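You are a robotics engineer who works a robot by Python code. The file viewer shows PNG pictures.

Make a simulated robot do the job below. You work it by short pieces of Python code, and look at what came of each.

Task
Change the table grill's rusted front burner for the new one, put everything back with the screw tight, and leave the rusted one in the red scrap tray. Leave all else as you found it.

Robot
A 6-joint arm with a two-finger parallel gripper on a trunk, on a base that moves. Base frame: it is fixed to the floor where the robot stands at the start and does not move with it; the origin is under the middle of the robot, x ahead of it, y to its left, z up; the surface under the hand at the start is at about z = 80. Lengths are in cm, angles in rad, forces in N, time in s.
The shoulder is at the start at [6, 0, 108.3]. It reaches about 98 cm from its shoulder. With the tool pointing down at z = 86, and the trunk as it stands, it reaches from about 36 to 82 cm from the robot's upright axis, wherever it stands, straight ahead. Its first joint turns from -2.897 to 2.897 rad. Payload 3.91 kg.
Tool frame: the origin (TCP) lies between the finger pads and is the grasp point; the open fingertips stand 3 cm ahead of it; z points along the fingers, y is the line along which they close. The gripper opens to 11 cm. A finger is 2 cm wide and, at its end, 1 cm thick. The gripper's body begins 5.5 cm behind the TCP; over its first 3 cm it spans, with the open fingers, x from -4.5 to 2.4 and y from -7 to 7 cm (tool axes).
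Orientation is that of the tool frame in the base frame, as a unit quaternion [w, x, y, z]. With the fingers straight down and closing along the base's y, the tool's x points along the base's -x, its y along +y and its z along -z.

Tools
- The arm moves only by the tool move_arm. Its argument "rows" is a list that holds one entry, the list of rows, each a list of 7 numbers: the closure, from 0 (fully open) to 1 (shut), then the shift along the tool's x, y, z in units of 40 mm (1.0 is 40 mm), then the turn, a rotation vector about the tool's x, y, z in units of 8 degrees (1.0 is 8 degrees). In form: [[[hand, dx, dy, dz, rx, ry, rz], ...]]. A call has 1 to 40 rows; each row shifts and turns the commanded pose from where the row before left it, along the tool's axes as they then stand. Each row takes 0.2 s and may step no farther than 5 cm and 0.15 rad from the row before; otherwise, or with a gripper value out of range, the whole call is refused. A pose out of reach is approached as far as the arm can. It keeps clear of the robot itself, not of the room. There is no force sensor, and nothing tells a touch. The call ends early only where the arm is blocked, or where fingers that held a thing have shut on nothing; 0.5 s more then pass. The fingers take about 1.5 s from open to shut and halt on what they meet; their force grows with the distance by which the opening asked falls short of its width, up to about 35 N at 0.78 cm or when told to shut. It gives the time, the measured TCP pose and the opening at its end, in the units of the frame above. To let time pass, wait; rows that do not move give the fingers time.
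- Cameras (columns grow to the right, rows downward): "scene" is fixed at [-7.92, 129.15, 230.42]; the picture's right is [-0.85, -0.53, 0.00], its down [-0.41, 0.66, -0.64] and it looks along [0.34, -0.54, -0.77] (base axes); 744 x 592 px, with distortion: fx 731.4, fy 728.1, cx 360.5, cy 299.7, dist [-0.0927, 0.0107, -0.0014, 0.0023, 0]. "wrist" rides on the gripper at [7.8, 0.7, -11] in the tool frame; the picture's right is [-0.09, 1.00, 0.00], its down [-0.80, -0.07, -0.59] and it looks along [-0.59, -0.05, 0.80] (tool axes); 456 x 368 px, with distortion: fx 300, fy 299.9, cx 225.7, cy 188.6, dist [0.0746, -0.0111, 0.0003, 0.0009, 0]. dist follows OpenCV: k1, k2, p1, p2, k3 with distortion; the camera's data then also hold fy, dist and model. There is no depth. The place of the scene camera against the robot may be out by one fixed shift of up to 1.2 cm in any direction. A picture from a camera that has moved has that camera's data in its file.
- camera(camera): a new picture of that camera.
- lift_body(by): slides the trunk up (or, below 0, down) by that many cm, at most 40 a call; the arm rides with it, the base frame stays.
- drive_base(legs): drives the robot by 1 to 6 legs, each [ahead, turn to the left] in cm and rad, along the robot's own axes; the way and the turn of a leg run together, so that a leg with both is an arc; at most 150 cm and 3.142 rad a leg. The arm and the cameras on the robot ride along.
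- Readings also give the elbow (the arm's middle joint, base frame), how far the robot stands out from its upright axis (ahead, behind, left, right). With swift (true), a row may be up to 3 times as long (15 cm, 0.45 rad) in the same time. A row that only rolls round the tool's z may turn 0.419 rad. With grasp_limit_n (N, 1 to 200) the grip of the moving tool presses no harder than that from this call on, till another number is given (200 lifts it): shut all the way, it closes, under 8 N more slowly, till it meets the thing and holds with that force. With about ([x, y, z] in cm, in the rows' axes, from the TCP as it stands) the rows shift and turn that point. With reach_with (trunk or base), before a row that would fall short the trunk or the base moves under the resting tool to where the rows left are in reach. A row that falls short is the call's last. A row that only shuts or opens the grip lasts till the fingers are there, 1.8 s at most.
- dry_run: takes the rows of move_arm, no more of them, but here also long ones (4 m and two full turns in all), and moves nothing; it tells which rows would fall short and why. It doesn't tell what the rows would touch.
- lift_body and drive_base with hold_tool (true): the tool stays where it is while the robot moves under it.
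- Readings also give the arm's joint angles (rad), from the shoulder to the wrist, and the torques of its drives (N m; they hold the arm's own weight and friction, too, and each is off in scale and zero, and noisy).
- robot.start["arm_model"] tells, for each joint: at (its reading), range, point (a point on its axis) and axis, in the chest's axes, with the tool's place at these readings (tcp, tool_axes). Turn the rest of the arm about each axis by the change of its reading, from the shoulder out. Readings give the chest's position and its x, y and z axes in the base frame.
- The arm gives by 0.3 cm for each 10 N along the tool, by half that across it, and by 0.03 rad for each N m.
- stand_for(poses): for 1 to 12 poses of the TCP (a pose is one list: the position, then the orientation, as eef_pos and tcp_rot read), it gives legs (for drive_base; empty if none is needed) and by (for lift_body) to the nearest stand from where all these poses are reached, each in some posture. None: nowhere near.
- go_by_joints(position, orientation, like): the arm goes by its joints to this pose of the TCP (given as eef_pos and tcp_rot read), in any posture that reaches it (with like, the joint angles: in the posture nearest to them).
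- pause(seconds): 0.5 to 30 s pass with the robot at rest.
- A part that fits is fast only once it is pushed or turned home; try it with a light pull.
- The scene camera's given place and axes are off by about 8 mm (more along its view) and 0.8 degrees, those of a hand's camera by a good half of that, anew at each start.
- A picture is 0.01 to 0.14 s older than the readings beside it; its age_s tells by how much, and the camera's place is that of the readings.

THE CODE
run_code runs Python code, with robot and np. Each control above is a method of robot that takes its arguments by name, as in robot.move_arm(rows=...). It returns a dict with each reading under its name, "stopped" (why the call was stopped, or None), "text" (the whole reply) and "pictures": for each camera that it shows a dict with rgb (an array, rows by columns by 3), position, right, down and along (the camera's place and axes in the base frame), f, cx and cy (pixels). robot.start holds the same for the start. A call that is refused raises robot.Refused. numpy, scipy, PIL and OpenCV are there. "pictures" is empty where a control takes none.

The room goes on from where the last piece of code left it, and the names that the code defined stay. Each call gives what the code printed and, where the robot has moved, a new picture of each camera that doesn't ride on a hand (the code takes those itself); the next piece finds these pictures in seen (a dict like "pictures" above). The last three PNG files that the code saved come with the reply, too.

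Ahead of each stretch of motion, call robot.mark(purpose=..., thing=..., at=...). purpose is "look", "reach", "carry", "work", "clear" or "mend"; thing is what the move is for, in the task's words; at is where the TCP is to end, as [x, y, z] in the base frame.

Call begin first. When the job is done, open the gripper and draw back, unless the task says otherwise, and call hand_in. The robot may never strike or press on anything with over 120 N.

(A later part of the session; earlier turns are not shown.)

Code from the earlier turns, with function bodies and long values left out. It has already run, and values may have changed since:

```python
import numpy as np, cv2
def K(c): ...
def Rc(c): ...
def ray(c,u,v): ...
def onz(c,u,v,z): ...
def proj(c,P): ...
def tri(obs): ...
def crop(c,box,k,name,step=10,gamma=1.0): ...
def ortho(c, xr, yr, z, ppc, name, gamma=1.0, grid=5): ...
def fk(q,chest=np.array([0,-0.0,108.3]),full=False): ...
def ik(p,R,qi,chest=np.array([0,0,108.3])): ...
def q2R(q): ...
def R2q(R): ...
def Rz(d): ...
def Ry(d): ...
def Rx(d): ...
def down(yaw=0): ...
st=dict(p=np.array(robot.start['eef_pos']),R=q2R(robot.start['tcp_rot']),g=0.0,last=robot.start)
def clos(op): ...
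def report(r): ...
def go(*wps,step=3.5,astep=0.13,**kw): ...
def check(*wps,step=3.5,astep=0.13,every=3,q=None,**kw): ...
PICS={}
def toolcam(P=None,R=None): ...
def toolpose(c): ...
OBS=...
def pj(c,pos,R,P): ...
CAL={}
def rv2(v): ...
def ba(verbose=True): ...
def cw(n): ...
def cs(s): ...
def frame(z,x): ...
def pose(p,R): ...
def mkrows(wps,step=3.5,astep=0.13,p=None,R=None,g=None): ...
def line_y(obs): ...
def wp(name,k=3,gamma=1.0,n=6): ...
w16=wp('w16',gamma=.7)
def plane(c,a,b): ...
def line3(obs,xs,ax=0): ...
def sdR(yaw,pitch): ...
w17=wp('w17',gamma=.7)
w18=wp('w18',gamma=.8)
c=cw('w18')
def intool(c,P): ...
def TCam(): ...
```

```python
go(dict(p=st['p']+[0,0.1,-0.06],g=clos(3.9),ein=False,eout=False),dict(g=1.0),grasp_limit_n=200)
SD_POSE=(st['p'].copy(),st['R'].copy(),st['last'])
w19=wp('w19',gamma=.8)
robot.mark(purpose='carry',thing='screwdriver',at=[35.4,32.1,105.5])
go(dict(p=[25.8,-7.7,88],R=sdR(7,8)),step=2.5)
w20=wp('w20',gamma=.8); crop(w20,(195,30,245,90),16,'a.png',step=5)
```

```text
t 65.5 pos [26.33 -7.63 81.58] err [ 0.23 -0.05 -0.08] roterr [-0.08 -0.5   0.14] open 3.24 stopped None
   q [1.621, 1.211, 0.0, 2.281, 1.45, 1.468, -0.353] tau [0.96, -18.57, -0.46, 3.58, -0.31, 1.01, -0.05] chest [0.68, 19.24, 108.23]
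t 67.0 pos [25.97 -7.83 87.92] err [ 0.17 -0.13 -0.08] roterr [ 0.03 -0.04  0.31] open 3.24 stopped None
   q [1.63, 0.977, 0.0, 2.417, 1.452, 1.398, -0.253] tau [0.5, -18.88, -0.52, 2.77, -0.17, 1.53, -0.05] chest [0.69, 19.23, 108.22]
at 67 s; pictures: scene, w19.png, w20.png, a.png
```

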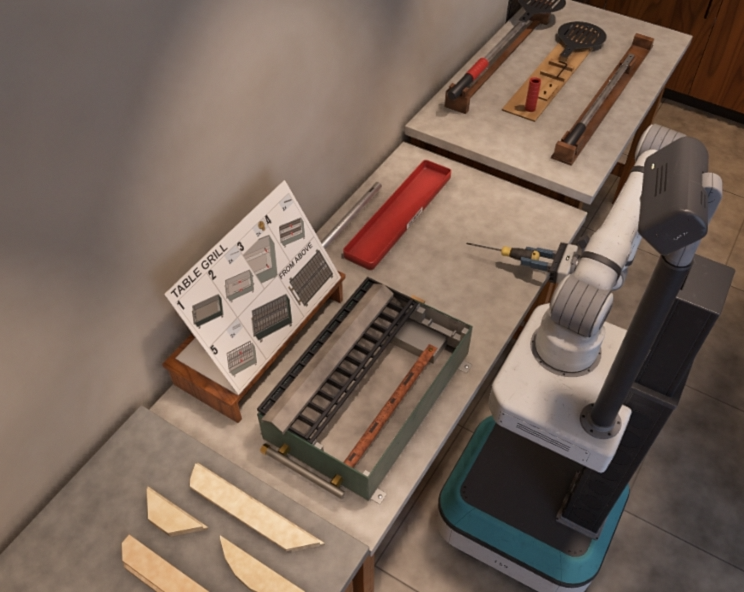

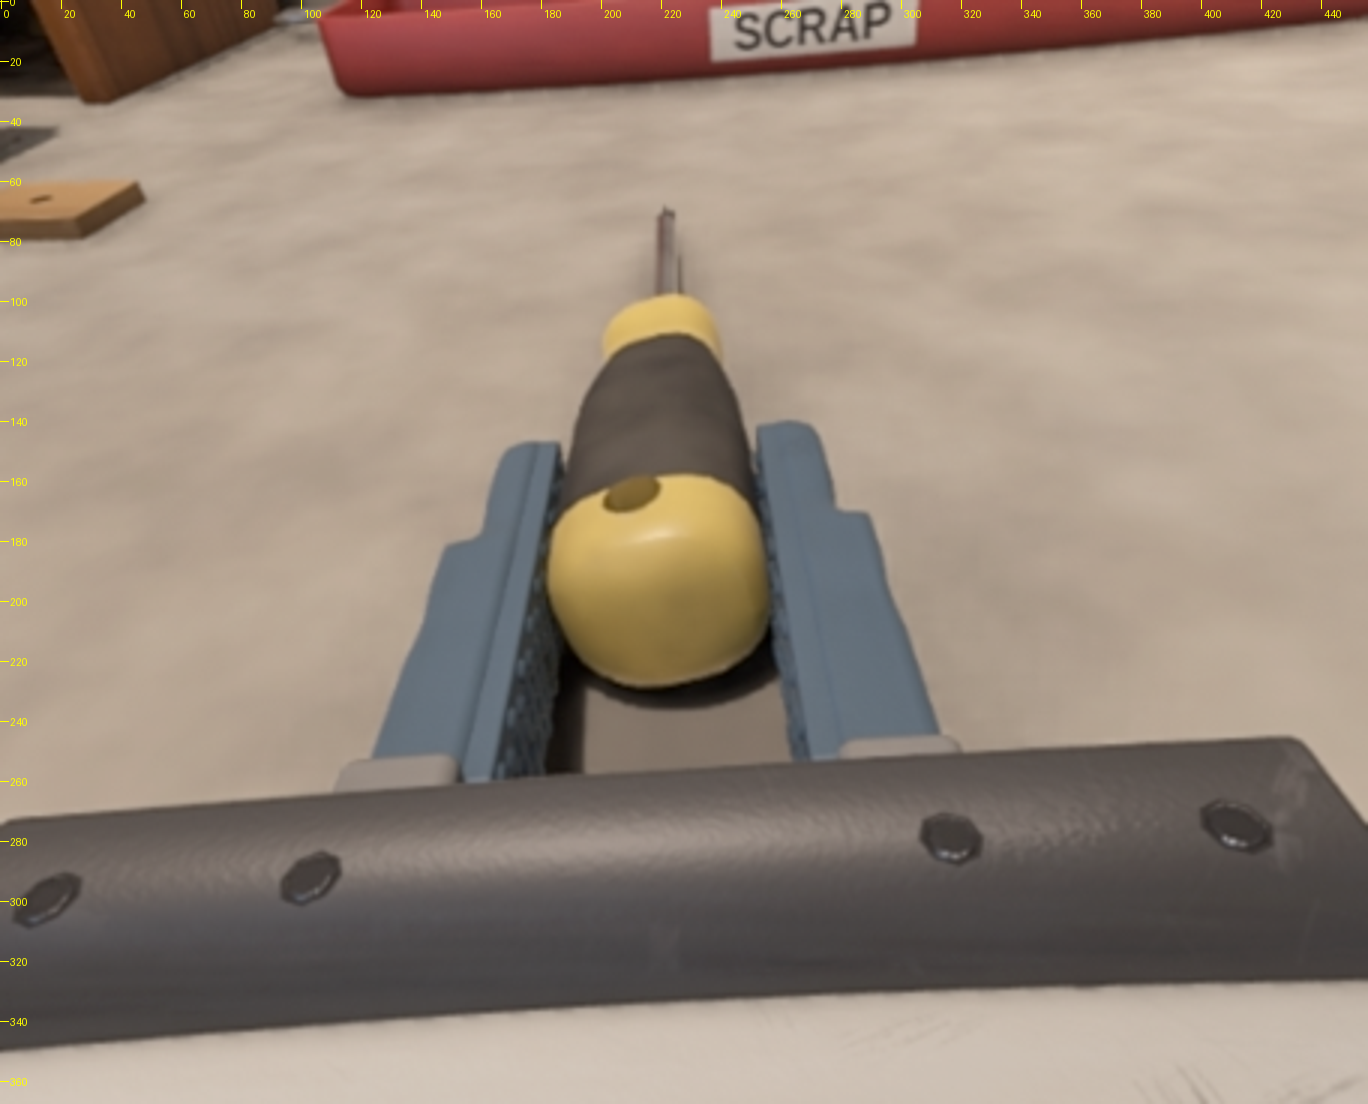

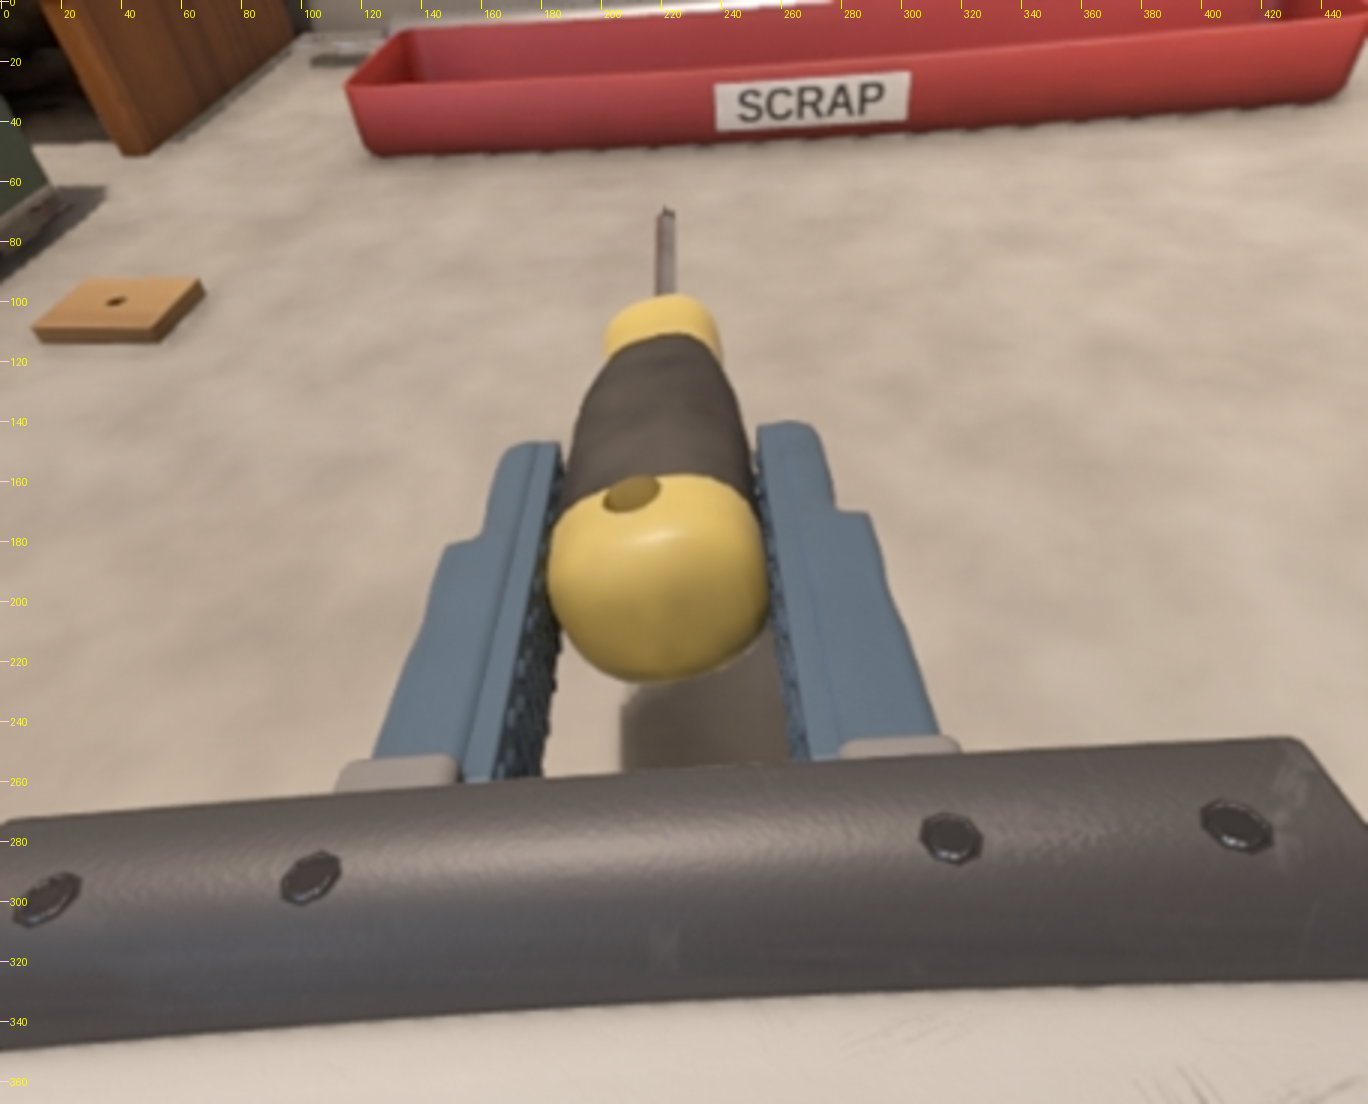

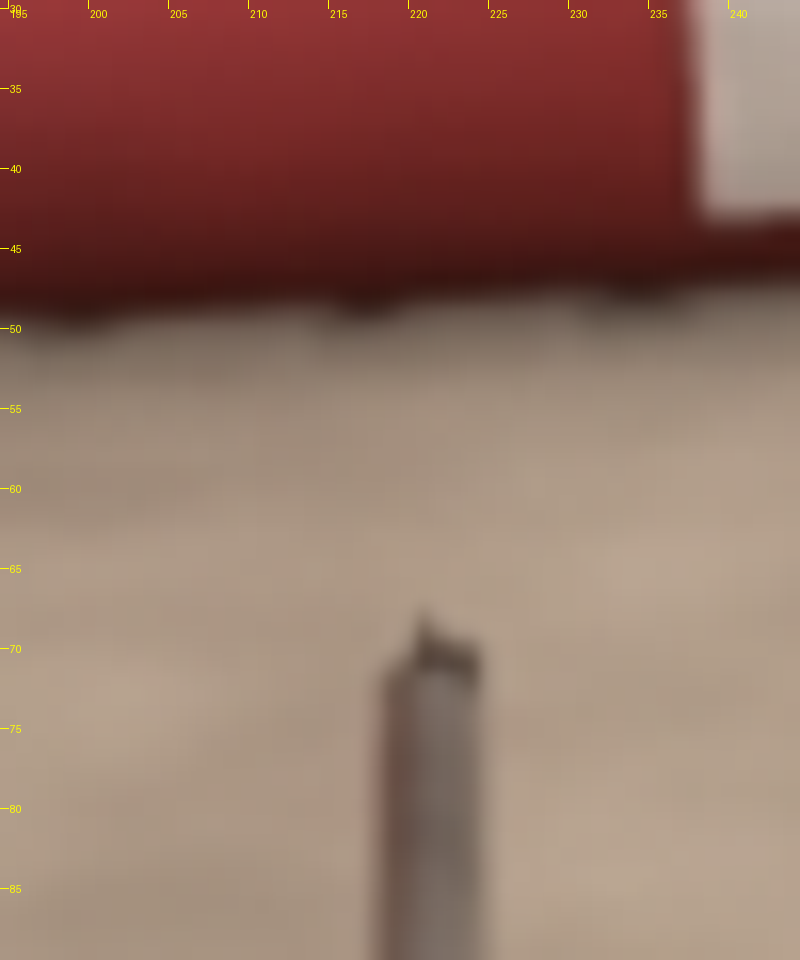

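```python
OBS['hole']+=[('w18',12.6,66),('w20',38.2,100)]; OBS['bc1']+=[('w18',44.8,60),('w20',66,92)]
OBS['lab1'].append(('w20',237.3,27.3)); OBS['lab2']+=[('w20',238,43.3),('w18',236.3,20)]
OBS['hang'].append(('w18',207.7,165))
ba(False); print(CAL['X']['screw'],CAL['X']['hole'],CAL['X']['sdtip'], intool(cw('w18'),CAL['X']['sdtip']))
SC=CAL['X']['screw'].copy(); LT=19.15
wps=[dict(p=[30,-7,102],R=sdR(24,45)),dict(p=[36,8,113],R=sdR(50,80)),dict(p=[36,24,115],R=down(-110)),dict(p=[SC[0],SC[1],113],R=down(-102.5)),dict(p=[SC[0]-.1,SC[1],SC[2]+LT+1.0],step=2.2)]
check(*wps); print(robot.dry_run(rows=[mkrows(wps)[0]])['text'])
```

```text
wrist [ 0.44  0.19  0.26 -0.35 -0.5  -0.02] +- [0.03 0.03 0.08 0.07 0.1  0.08] scene [ 0.37 -0.83 -0.18  0.16 -0.59  0.69] finger [0.94 2.82]
[35.39 32.11 85.93] [47.79 17.9  80.79] [45.32 -5.28 80.45] [[-0.12  0.02 19.12]]
0 [26.04 -7.66 88.81] [ 1.59  0.92  0.    2.44  1.46  1.36 -0.23] 
3 [27.92 -7.35 95.06] [1.46 0.54 0.   2.5  1.37 1.12 0.09] 
6 [ 30.  -7. 102.] [1.27 0.21 0.   2.41 1.03 0.96 0.65] 
9 [ 33.    0.5 107.5] [ 0.92 -0.08  0.    2.41  0.64  0.88  1.14] 
12 [ 36.   8. 113.] [ 0.48 -0.18  0.    2.27  0.2   1.02  1.69] 
15 [ 36.   17.6 114.2] [ 0.1  -0.25  0.    2.28  0.07  1.07  1.93] 
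18 [ 35.8   26.7  114.33] [-0.25 -0.21  0.    2.25  0.    1.1   2.13] 
21 [ 35.36  32.11 111.25] [-0.42 -0.14  0.    2.28  0.    1.01  2.21] 
24 [ 35.29  32.11 106.61] [-0.42 -0.07  0.    2.35  0.    0.86  2.21] 
25 [ 35.29  32.11 106.08] [-0.42 -0.06  0.    2.36  0.    0.84  2.21] 
every row is in reach
at 67 s; pictures: scene
```

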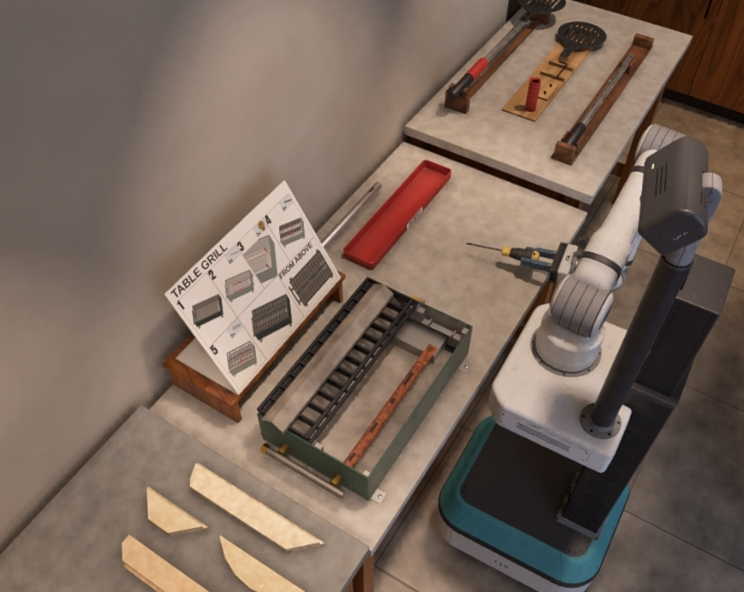

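```python
wps[-1]=dict(p=[SC[0]-.1,SC[1]+.1,SC[2]+LT+2.0],step=2.2)
go(*wps,step=4,astep=.14)
w21=wp('w21',gamma=.8); crop(w21,(190,30,250,90),16,'a.png',step=5,gamma=.8)
TIP=np.array([-0.1,0.03,LT])
def tipw(n): c=cw(n); return c['ep']+c['eR']@TIP
print(tipw('w21'),proj(cw('w21'),SC),proj(TCam(),TIP))
```

```text
t 72.4 pos [ 35.15  32.28 107.06] err [-0.14  0.07 -0.02] roterr [ 0.13 -0.34  0.16] open 3.24 stopped None
   q [-0.396, -0.087, 0.0, 2.354, -0.002, 0.867, 2.211] tau [0.39, -6.44, -0.34, -6.45, 0.17, -0.06, 0.05] chest [0.68, 19.24, 108.23]
[35.31 32.2  87.95] [[222.6   65.74]] [[221.68  70.94]]
at 72 s; pictures: scene, w21.png, a.png
```

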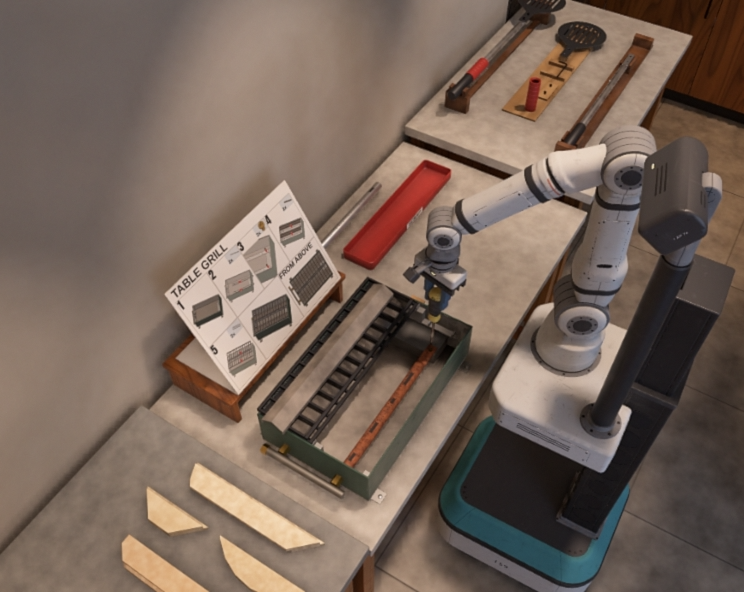

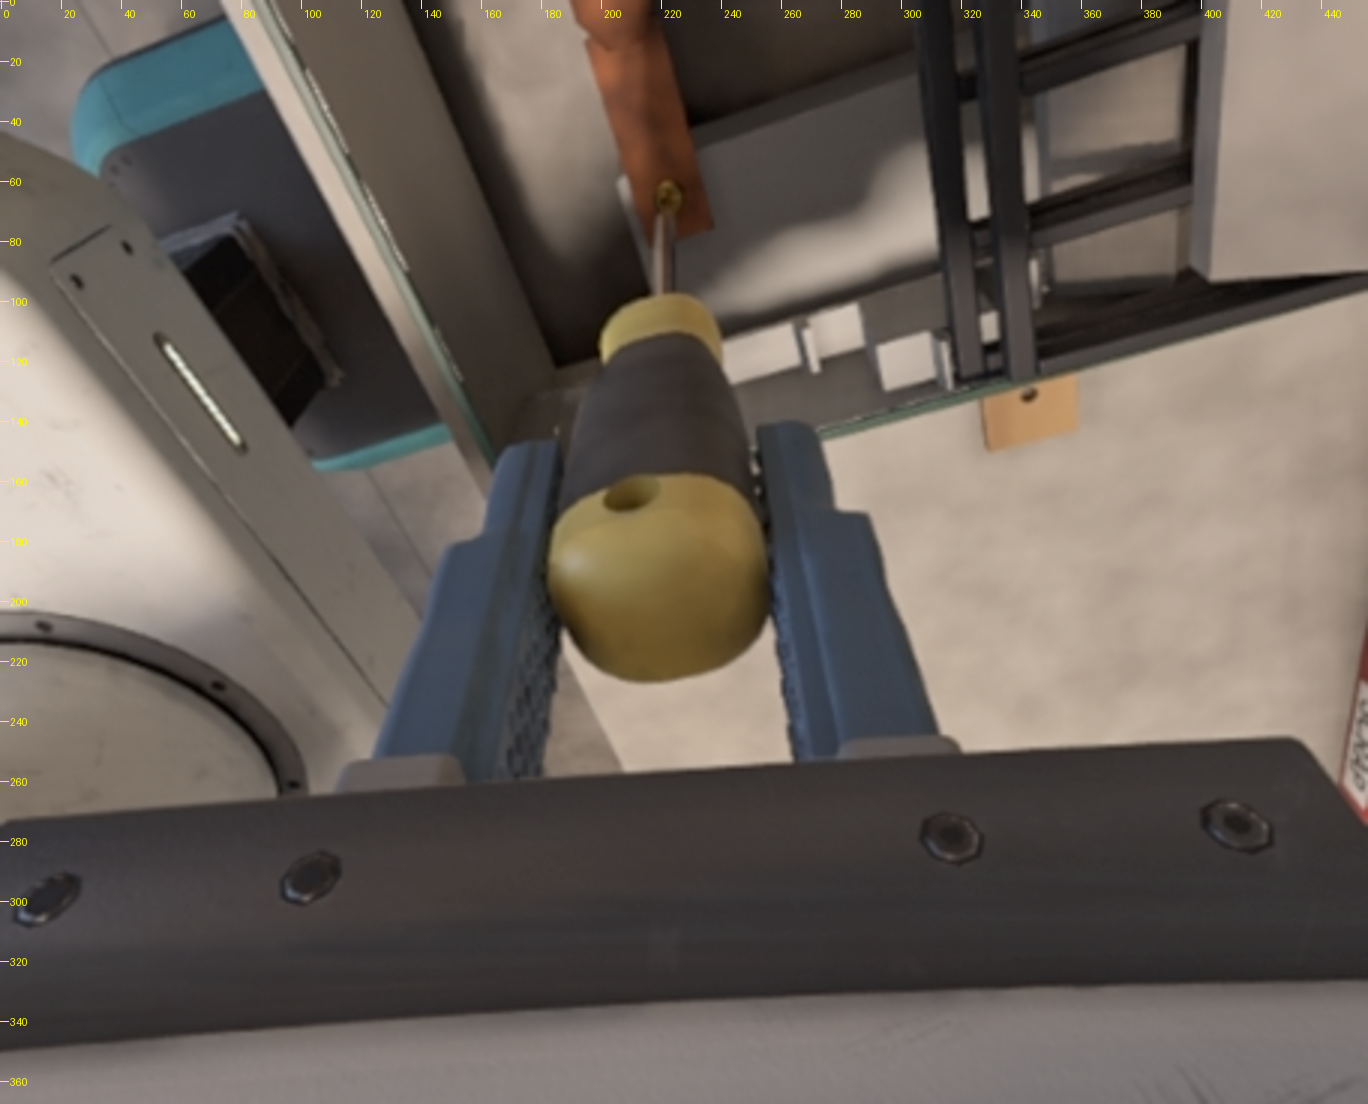

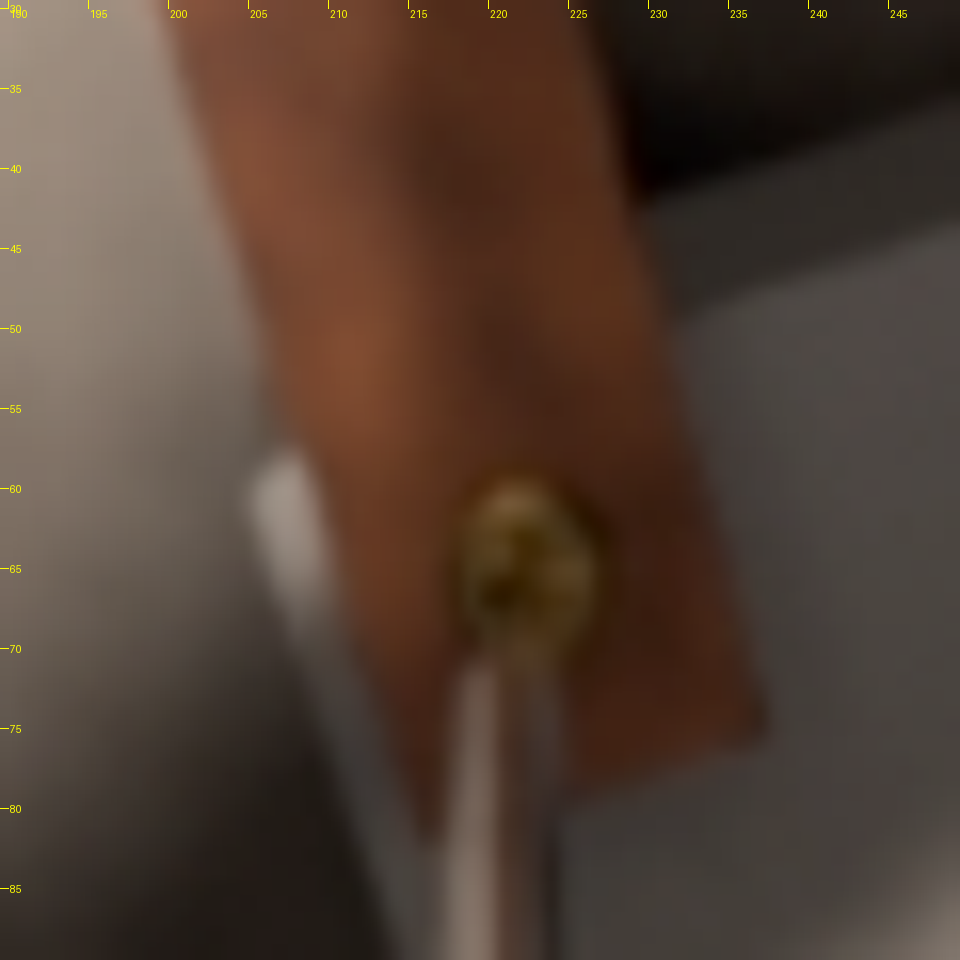

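```python
def zoomtip(n,name='a.png',box=(190,35,255,100),k=14,gamma=.7): return crop(PICS[n],box,k,name,step=5,gamma=gamma)
def fkp(r=None):
    r=r or st['last']; p,R=fk(r['joint angles'],np.zeros(3)); A=np.array(r['chest axes']).T
    return A@p+np.array(r['chest position']),A@R
def tipinfo(n):
    c=cw(n); p,R=fkp(); print(n,'tip',tipw(n),'fk tip',p+R@TIP,'cmd tip',st['p']+st['R']@TIP,'screw px',proj(c,SC)[0])
tipinfo('w21')
robot.mark(purpose='work',thing='screw',at=[35.37,32.18,104.6])
go(dict(p=[35.37,32.18,105.5],step=.8),dict(p=[35.37,32.18,104.6],step=.35))
w22=wp('w22',gamma=.8); zoomtip('w22'); tipinfo('w22')
```

```text
w21 tip [35.31 32.2  87.95] fk tip [35.32 32.17 87.95] cmd tip [35.29 32.11 87.93] screw px [222.6   65.74]
t 74.0 pos [ 35.54  32.1  105.27] err [ 0.17 -0.08  0.67] roterr [-0.04 -0.32  0.16] open 3.24 stopped None
   q [-0.393, -0.044, 0.0, 2.372, -0.003, 0.806, 2.208] tau [1.2, 0.08, -0.61, 0.64, 0.29, -0.54, -0.04] chest [0.75, 19.23, 108.23]
w22 tip [35.62 32.02 86.18] fk tip [35.83 32.22 86.1 ] cmd tip [35.38 32.08 85.45] screw px [219.05  69.93]
at 74 s; pictures: scene, w22.png, a.png
```

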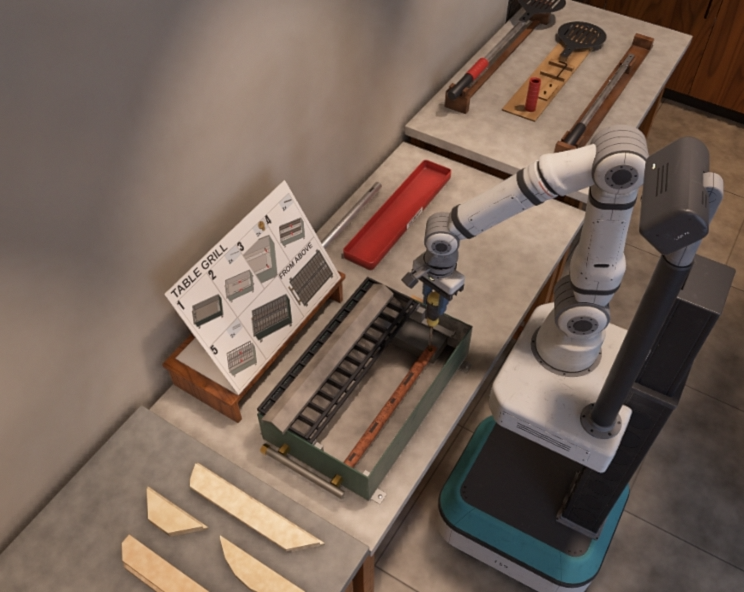

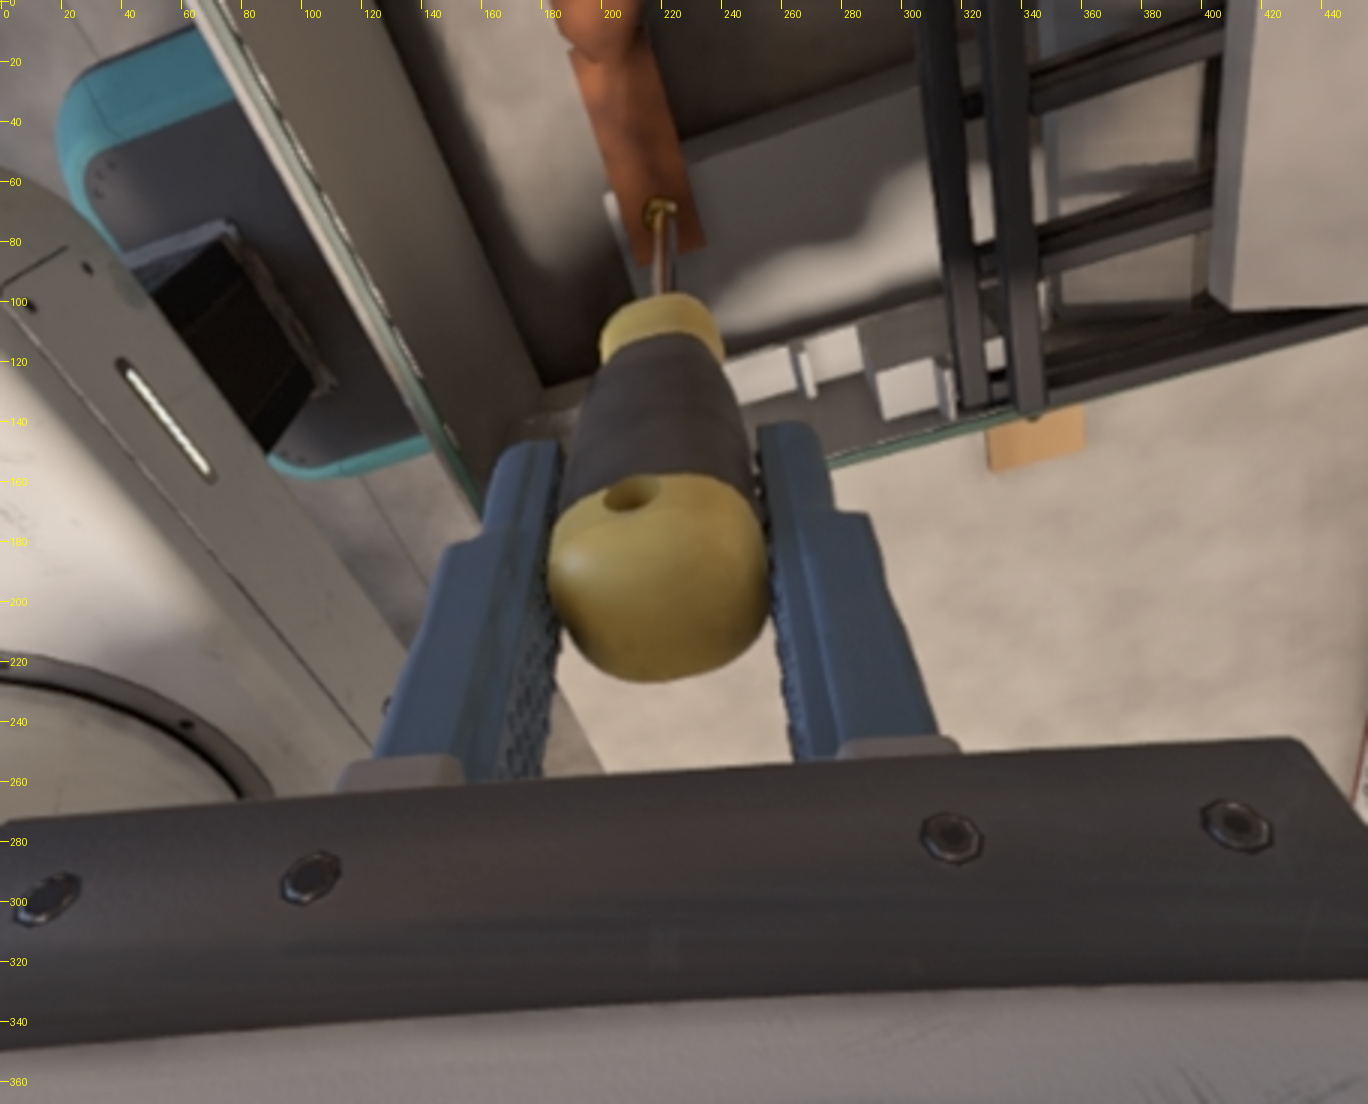

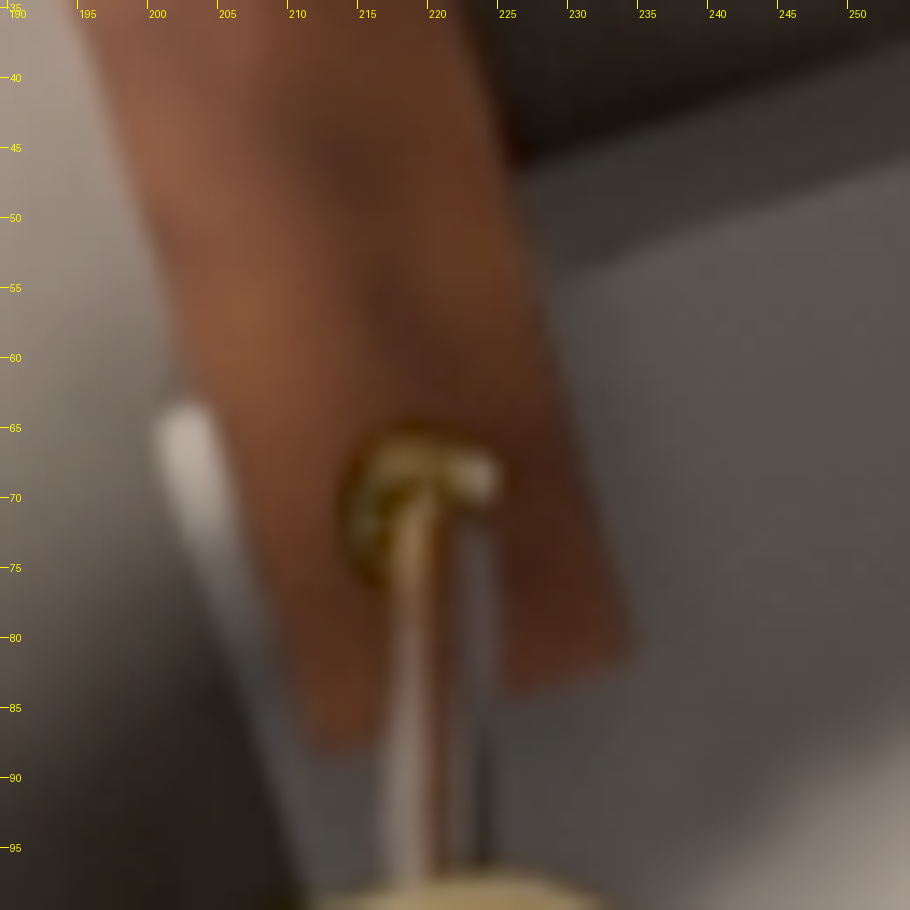

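```python
robot.mark(purpose='mend',thing='screw',at=[35.25,32.2,105.4])
go(dict(p=[35.25,32.2,105.42],step=.5,eout=True),dict(n=2))
w23=wp('w23',k=0); zoomtip('w23'); tipinfo('w23')
```

```text
t 75.3 pos [ 35.26  32.17 105.18] err [ 0.01 -0.03 -0.24] roterr [ 0.13 -0.34  0.16] open 3.24 stopped None
   q [-0.396, -0.051, 0.0, 2.379, -0.002, 0.808, 2.21] tau [1.29, -7.4, -0.47, -6.71, 0.23, 0.15, -0.01] chest [0.63, 19.14, 108.26]
w23 tip [35.39 32.16 86.09] fk tip [35.31 32.09 86.1 ] cmd tip [35.26 32.1  86.27] screw px [221.77  71.03]
at 75 s; pictures: scene, a.png
```

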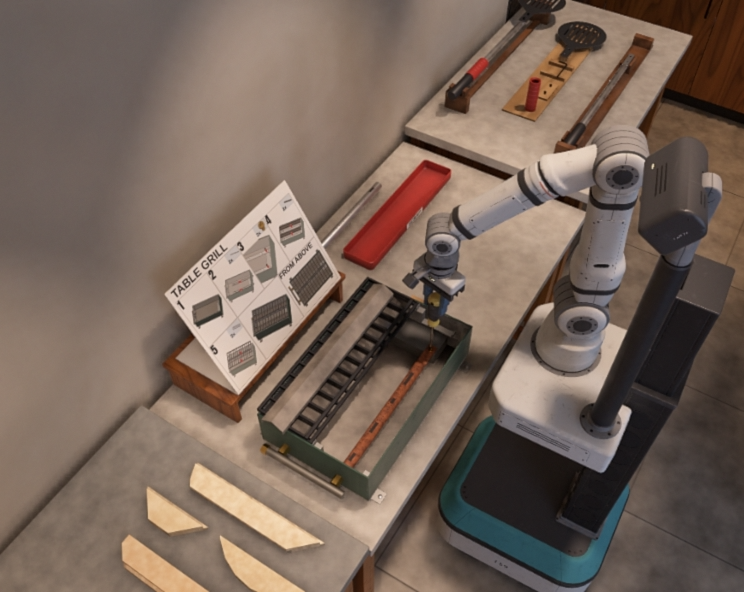

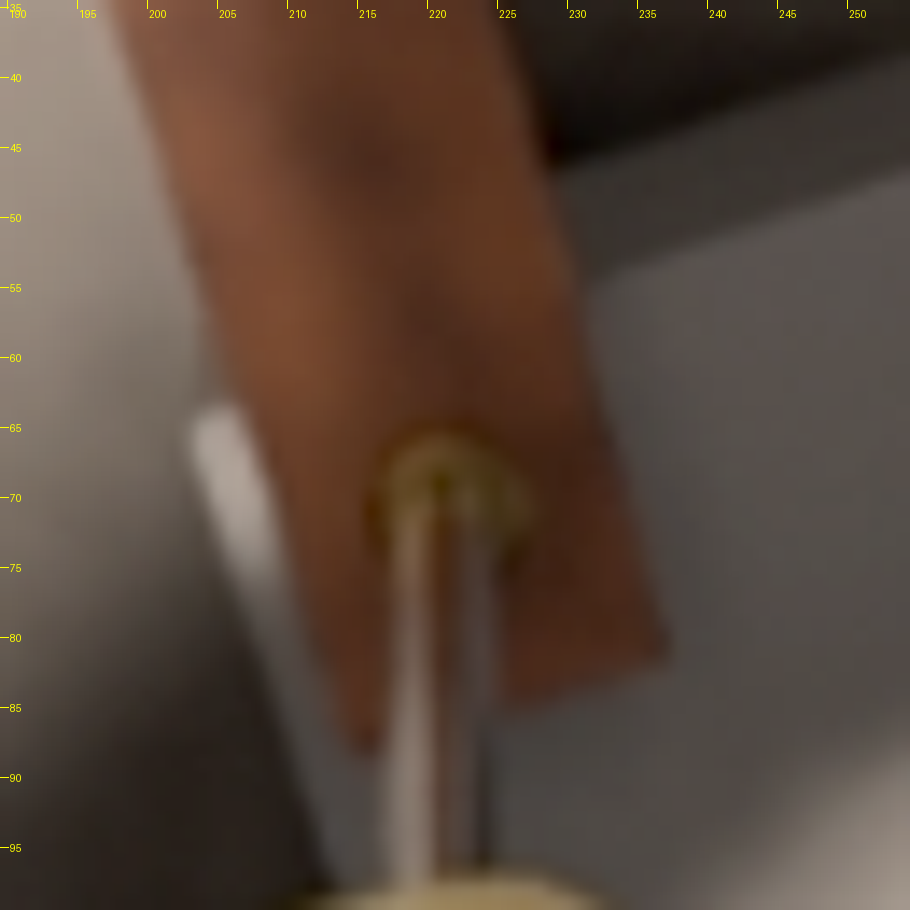

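```python
robot.mark(purpose='work',thing='screw',at=[35.2,32.18,104.65])
go(dict(p=[35.2,32.18,104.65],step=.2))
w24=wp('w24',k=0); zoomtip('w24'); tipinfo('w24')
```

```text
t 76.6 pos [ 35.18  32.04 104.97] err [-0.02 -0.14  0.32] roterr [-0.05 -0.48  0.16] open 3.24 stopped None
   q [-0.394, -0.047, 0.0, 2.386, -0.005, 0.796, 2.211] tau [0.83, -3.5, -0.41, -2.69, 0.31, -0.07, 0.04] chest [0.7, 19.23, 108.27]
w24 tip [35.3  31.98 85.84] fk tip [35.4  32.03 85.8 ] cmd tip [35.21 32.08 85.5 ] screw px [222.06  69.49]
at 77 s; pictures: scene, a.png
```

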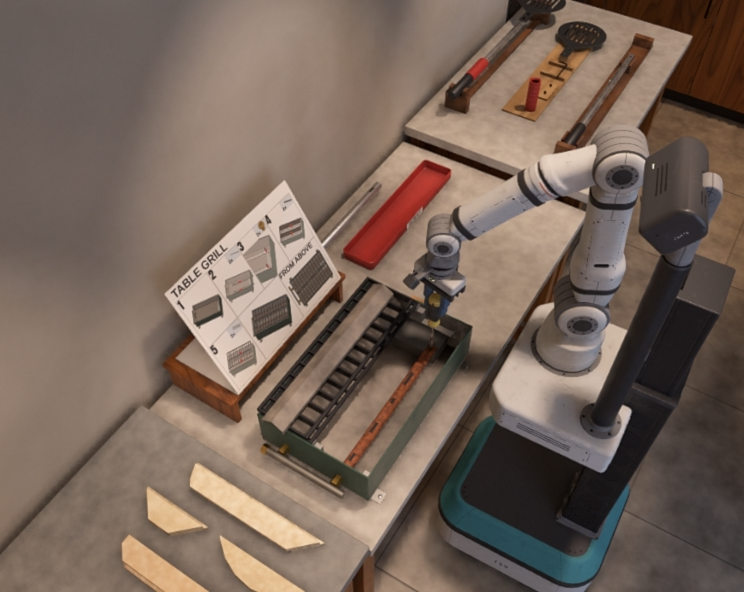

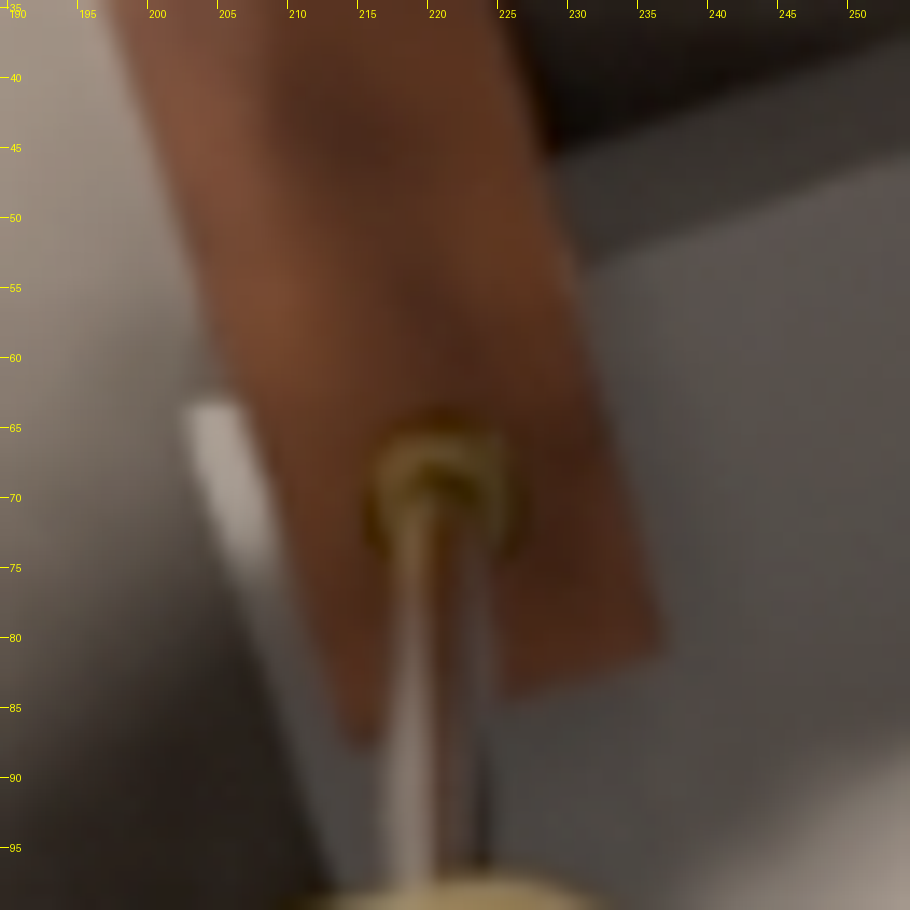

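```python
TIP=np.array([0.0,0.02,LT]); SC[2]=86.1
go(dict(p=[35.22,32.12,104.5],step=.3,ein=False,eout=False),dict(spin=60,astep=.2,ein=True))
w25=wp('w25',gamma=.8); zoomtip('w25'); tipinfo('w25')
```

```text
t 78.7 pos [ 35.26  32.17 104.99] err [0.04 0.05 0.49] roterr [ 0.02 -0.26  0.05] open 3.24 stopped None
   q [-0.393, -0.044, 0.0, 2.382, -0.002, 0.799, 1.164] tau [0.52, -3.04, -0.76, -2.24, 0.15, -0.08, -0.05] chest [0.68, 19.23, 108.27]
w25 tip [35.41 32.17 85.87] fk tip [35.43 32.22 85.83] cmd tip [35.23 32.13 85.35] screw px [220.85  70.81]
at 79 s; pictures: scene, w25.png, a.png
```

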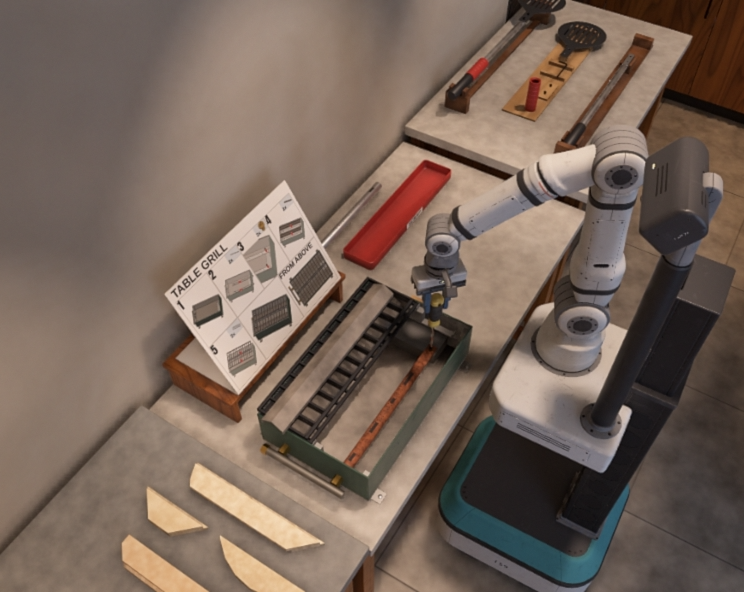

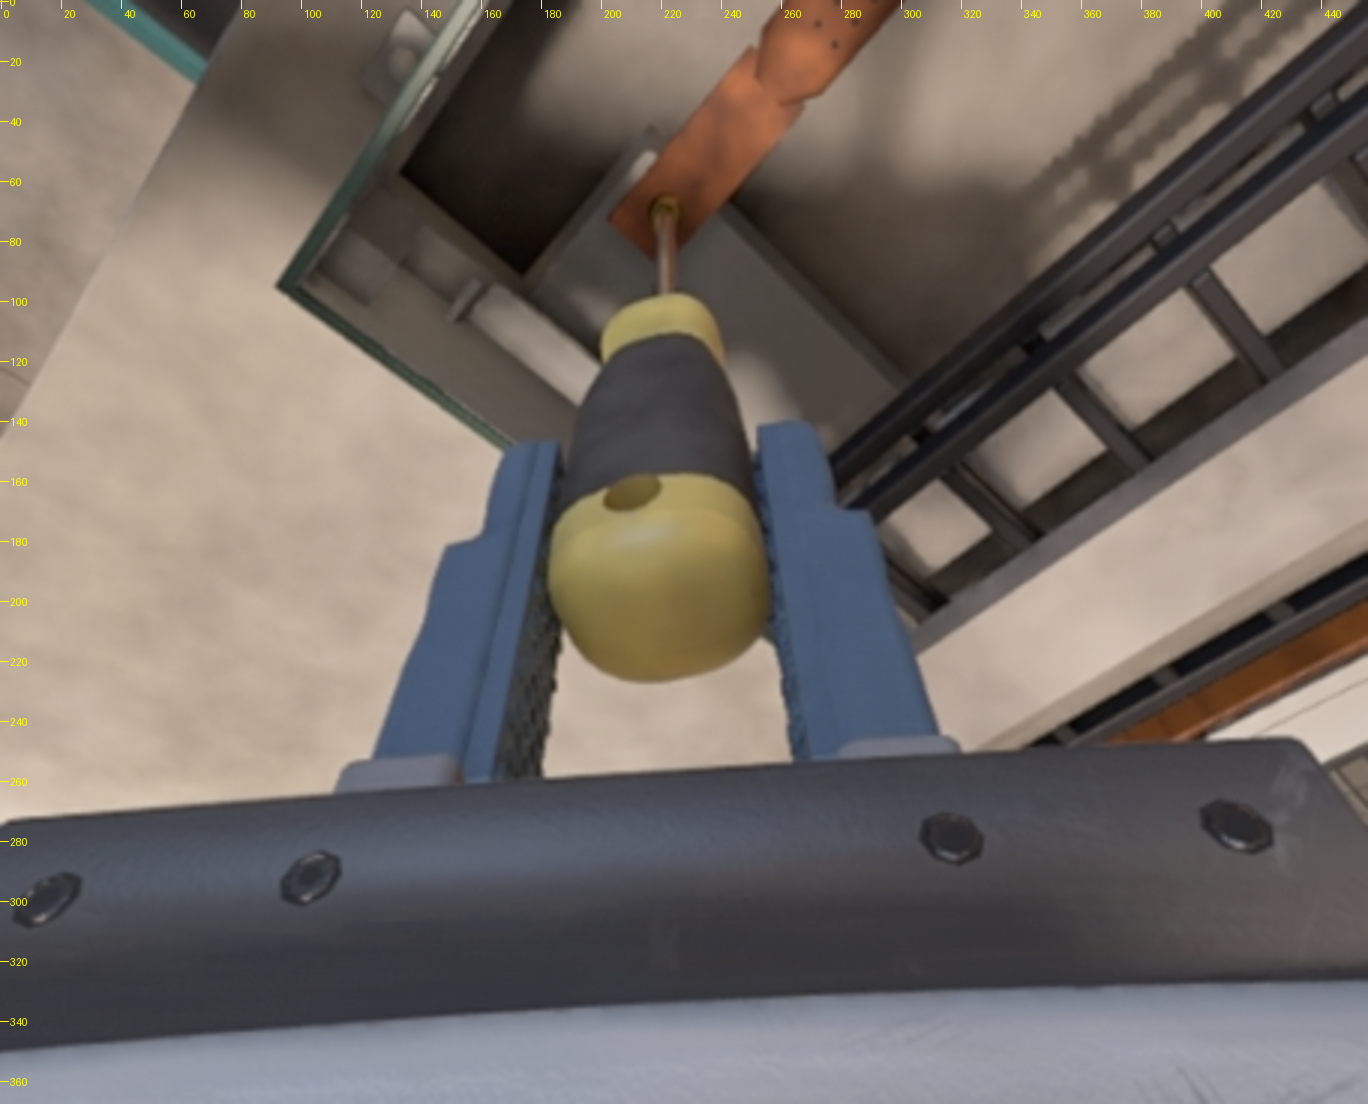

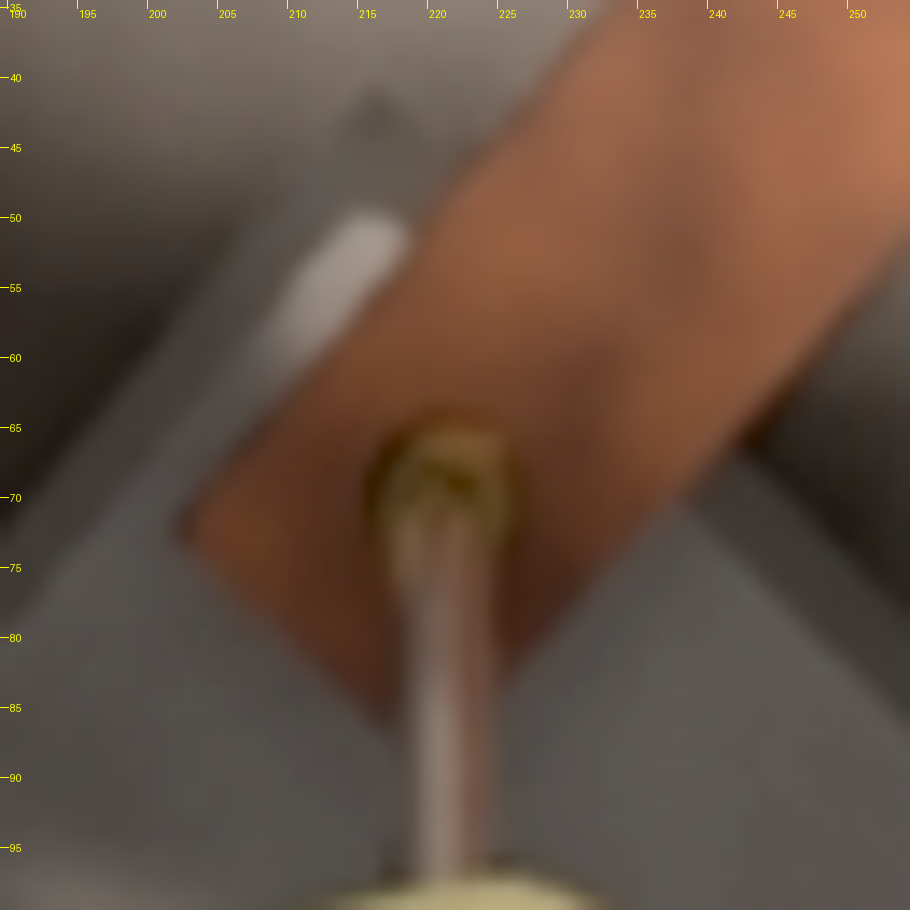

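```python
go(dict(p=[35.22,32.12,104.62],ein=False,eout=False),dict(spin=230,astep=.4,ein=True))
w26=wp('w26',gamma=.8); zoomtip('w26'); tipinfo('w26')
go(dict(p=[35.24,32.14,106.0],step=.7))
w27=wp('w27',k=0); zoomtip('w27','b.png'); tipinfo('w27')
```

```text
t 81.9 pos [ 35.26  32.3  105.04] err [0.04 0.18 0.42] roterr [-0.34 -0.02  0.18] open 3.24 stopped None
   q [-0.398, -0.04, 0.0, 2.375, -0.007, 0.81, -2.847] tau [0.81, -3.31, -0.25, -2.36, 0.21, -0.63, 0.01] chest [0.69, 19.23, 108.26]
w26 tip [35.31 32.17 85.95] fk tip [35.35 32.16 85.9 ] cmd tip [35.22 32.1  85.47] screw px [222.15  69.54]
t 83.1 pos [ 35.1   32.12 105.84] err [-0.14 -0.02 -0.16] roterr [-0.21 -0.24  0.3 ] open 3.24 stopped None
   q [-0.396, -0.063, 0.0, 2.37, -0.005, 0.831, -2.85] tau [1.06, -7.96, -0.34, -6.15, 0.25, 0.08, -0.04] chest [0.68, 19.14, 108.19]
w27 tip [35.26 32.15 86.71] fk tip [35.31 32.05 86.67] cmd tip [35.24 32.12 86.85] screw px [221.91  66.67]
at 83 s; pictures: scene, w26.png, a.png, b.png
```

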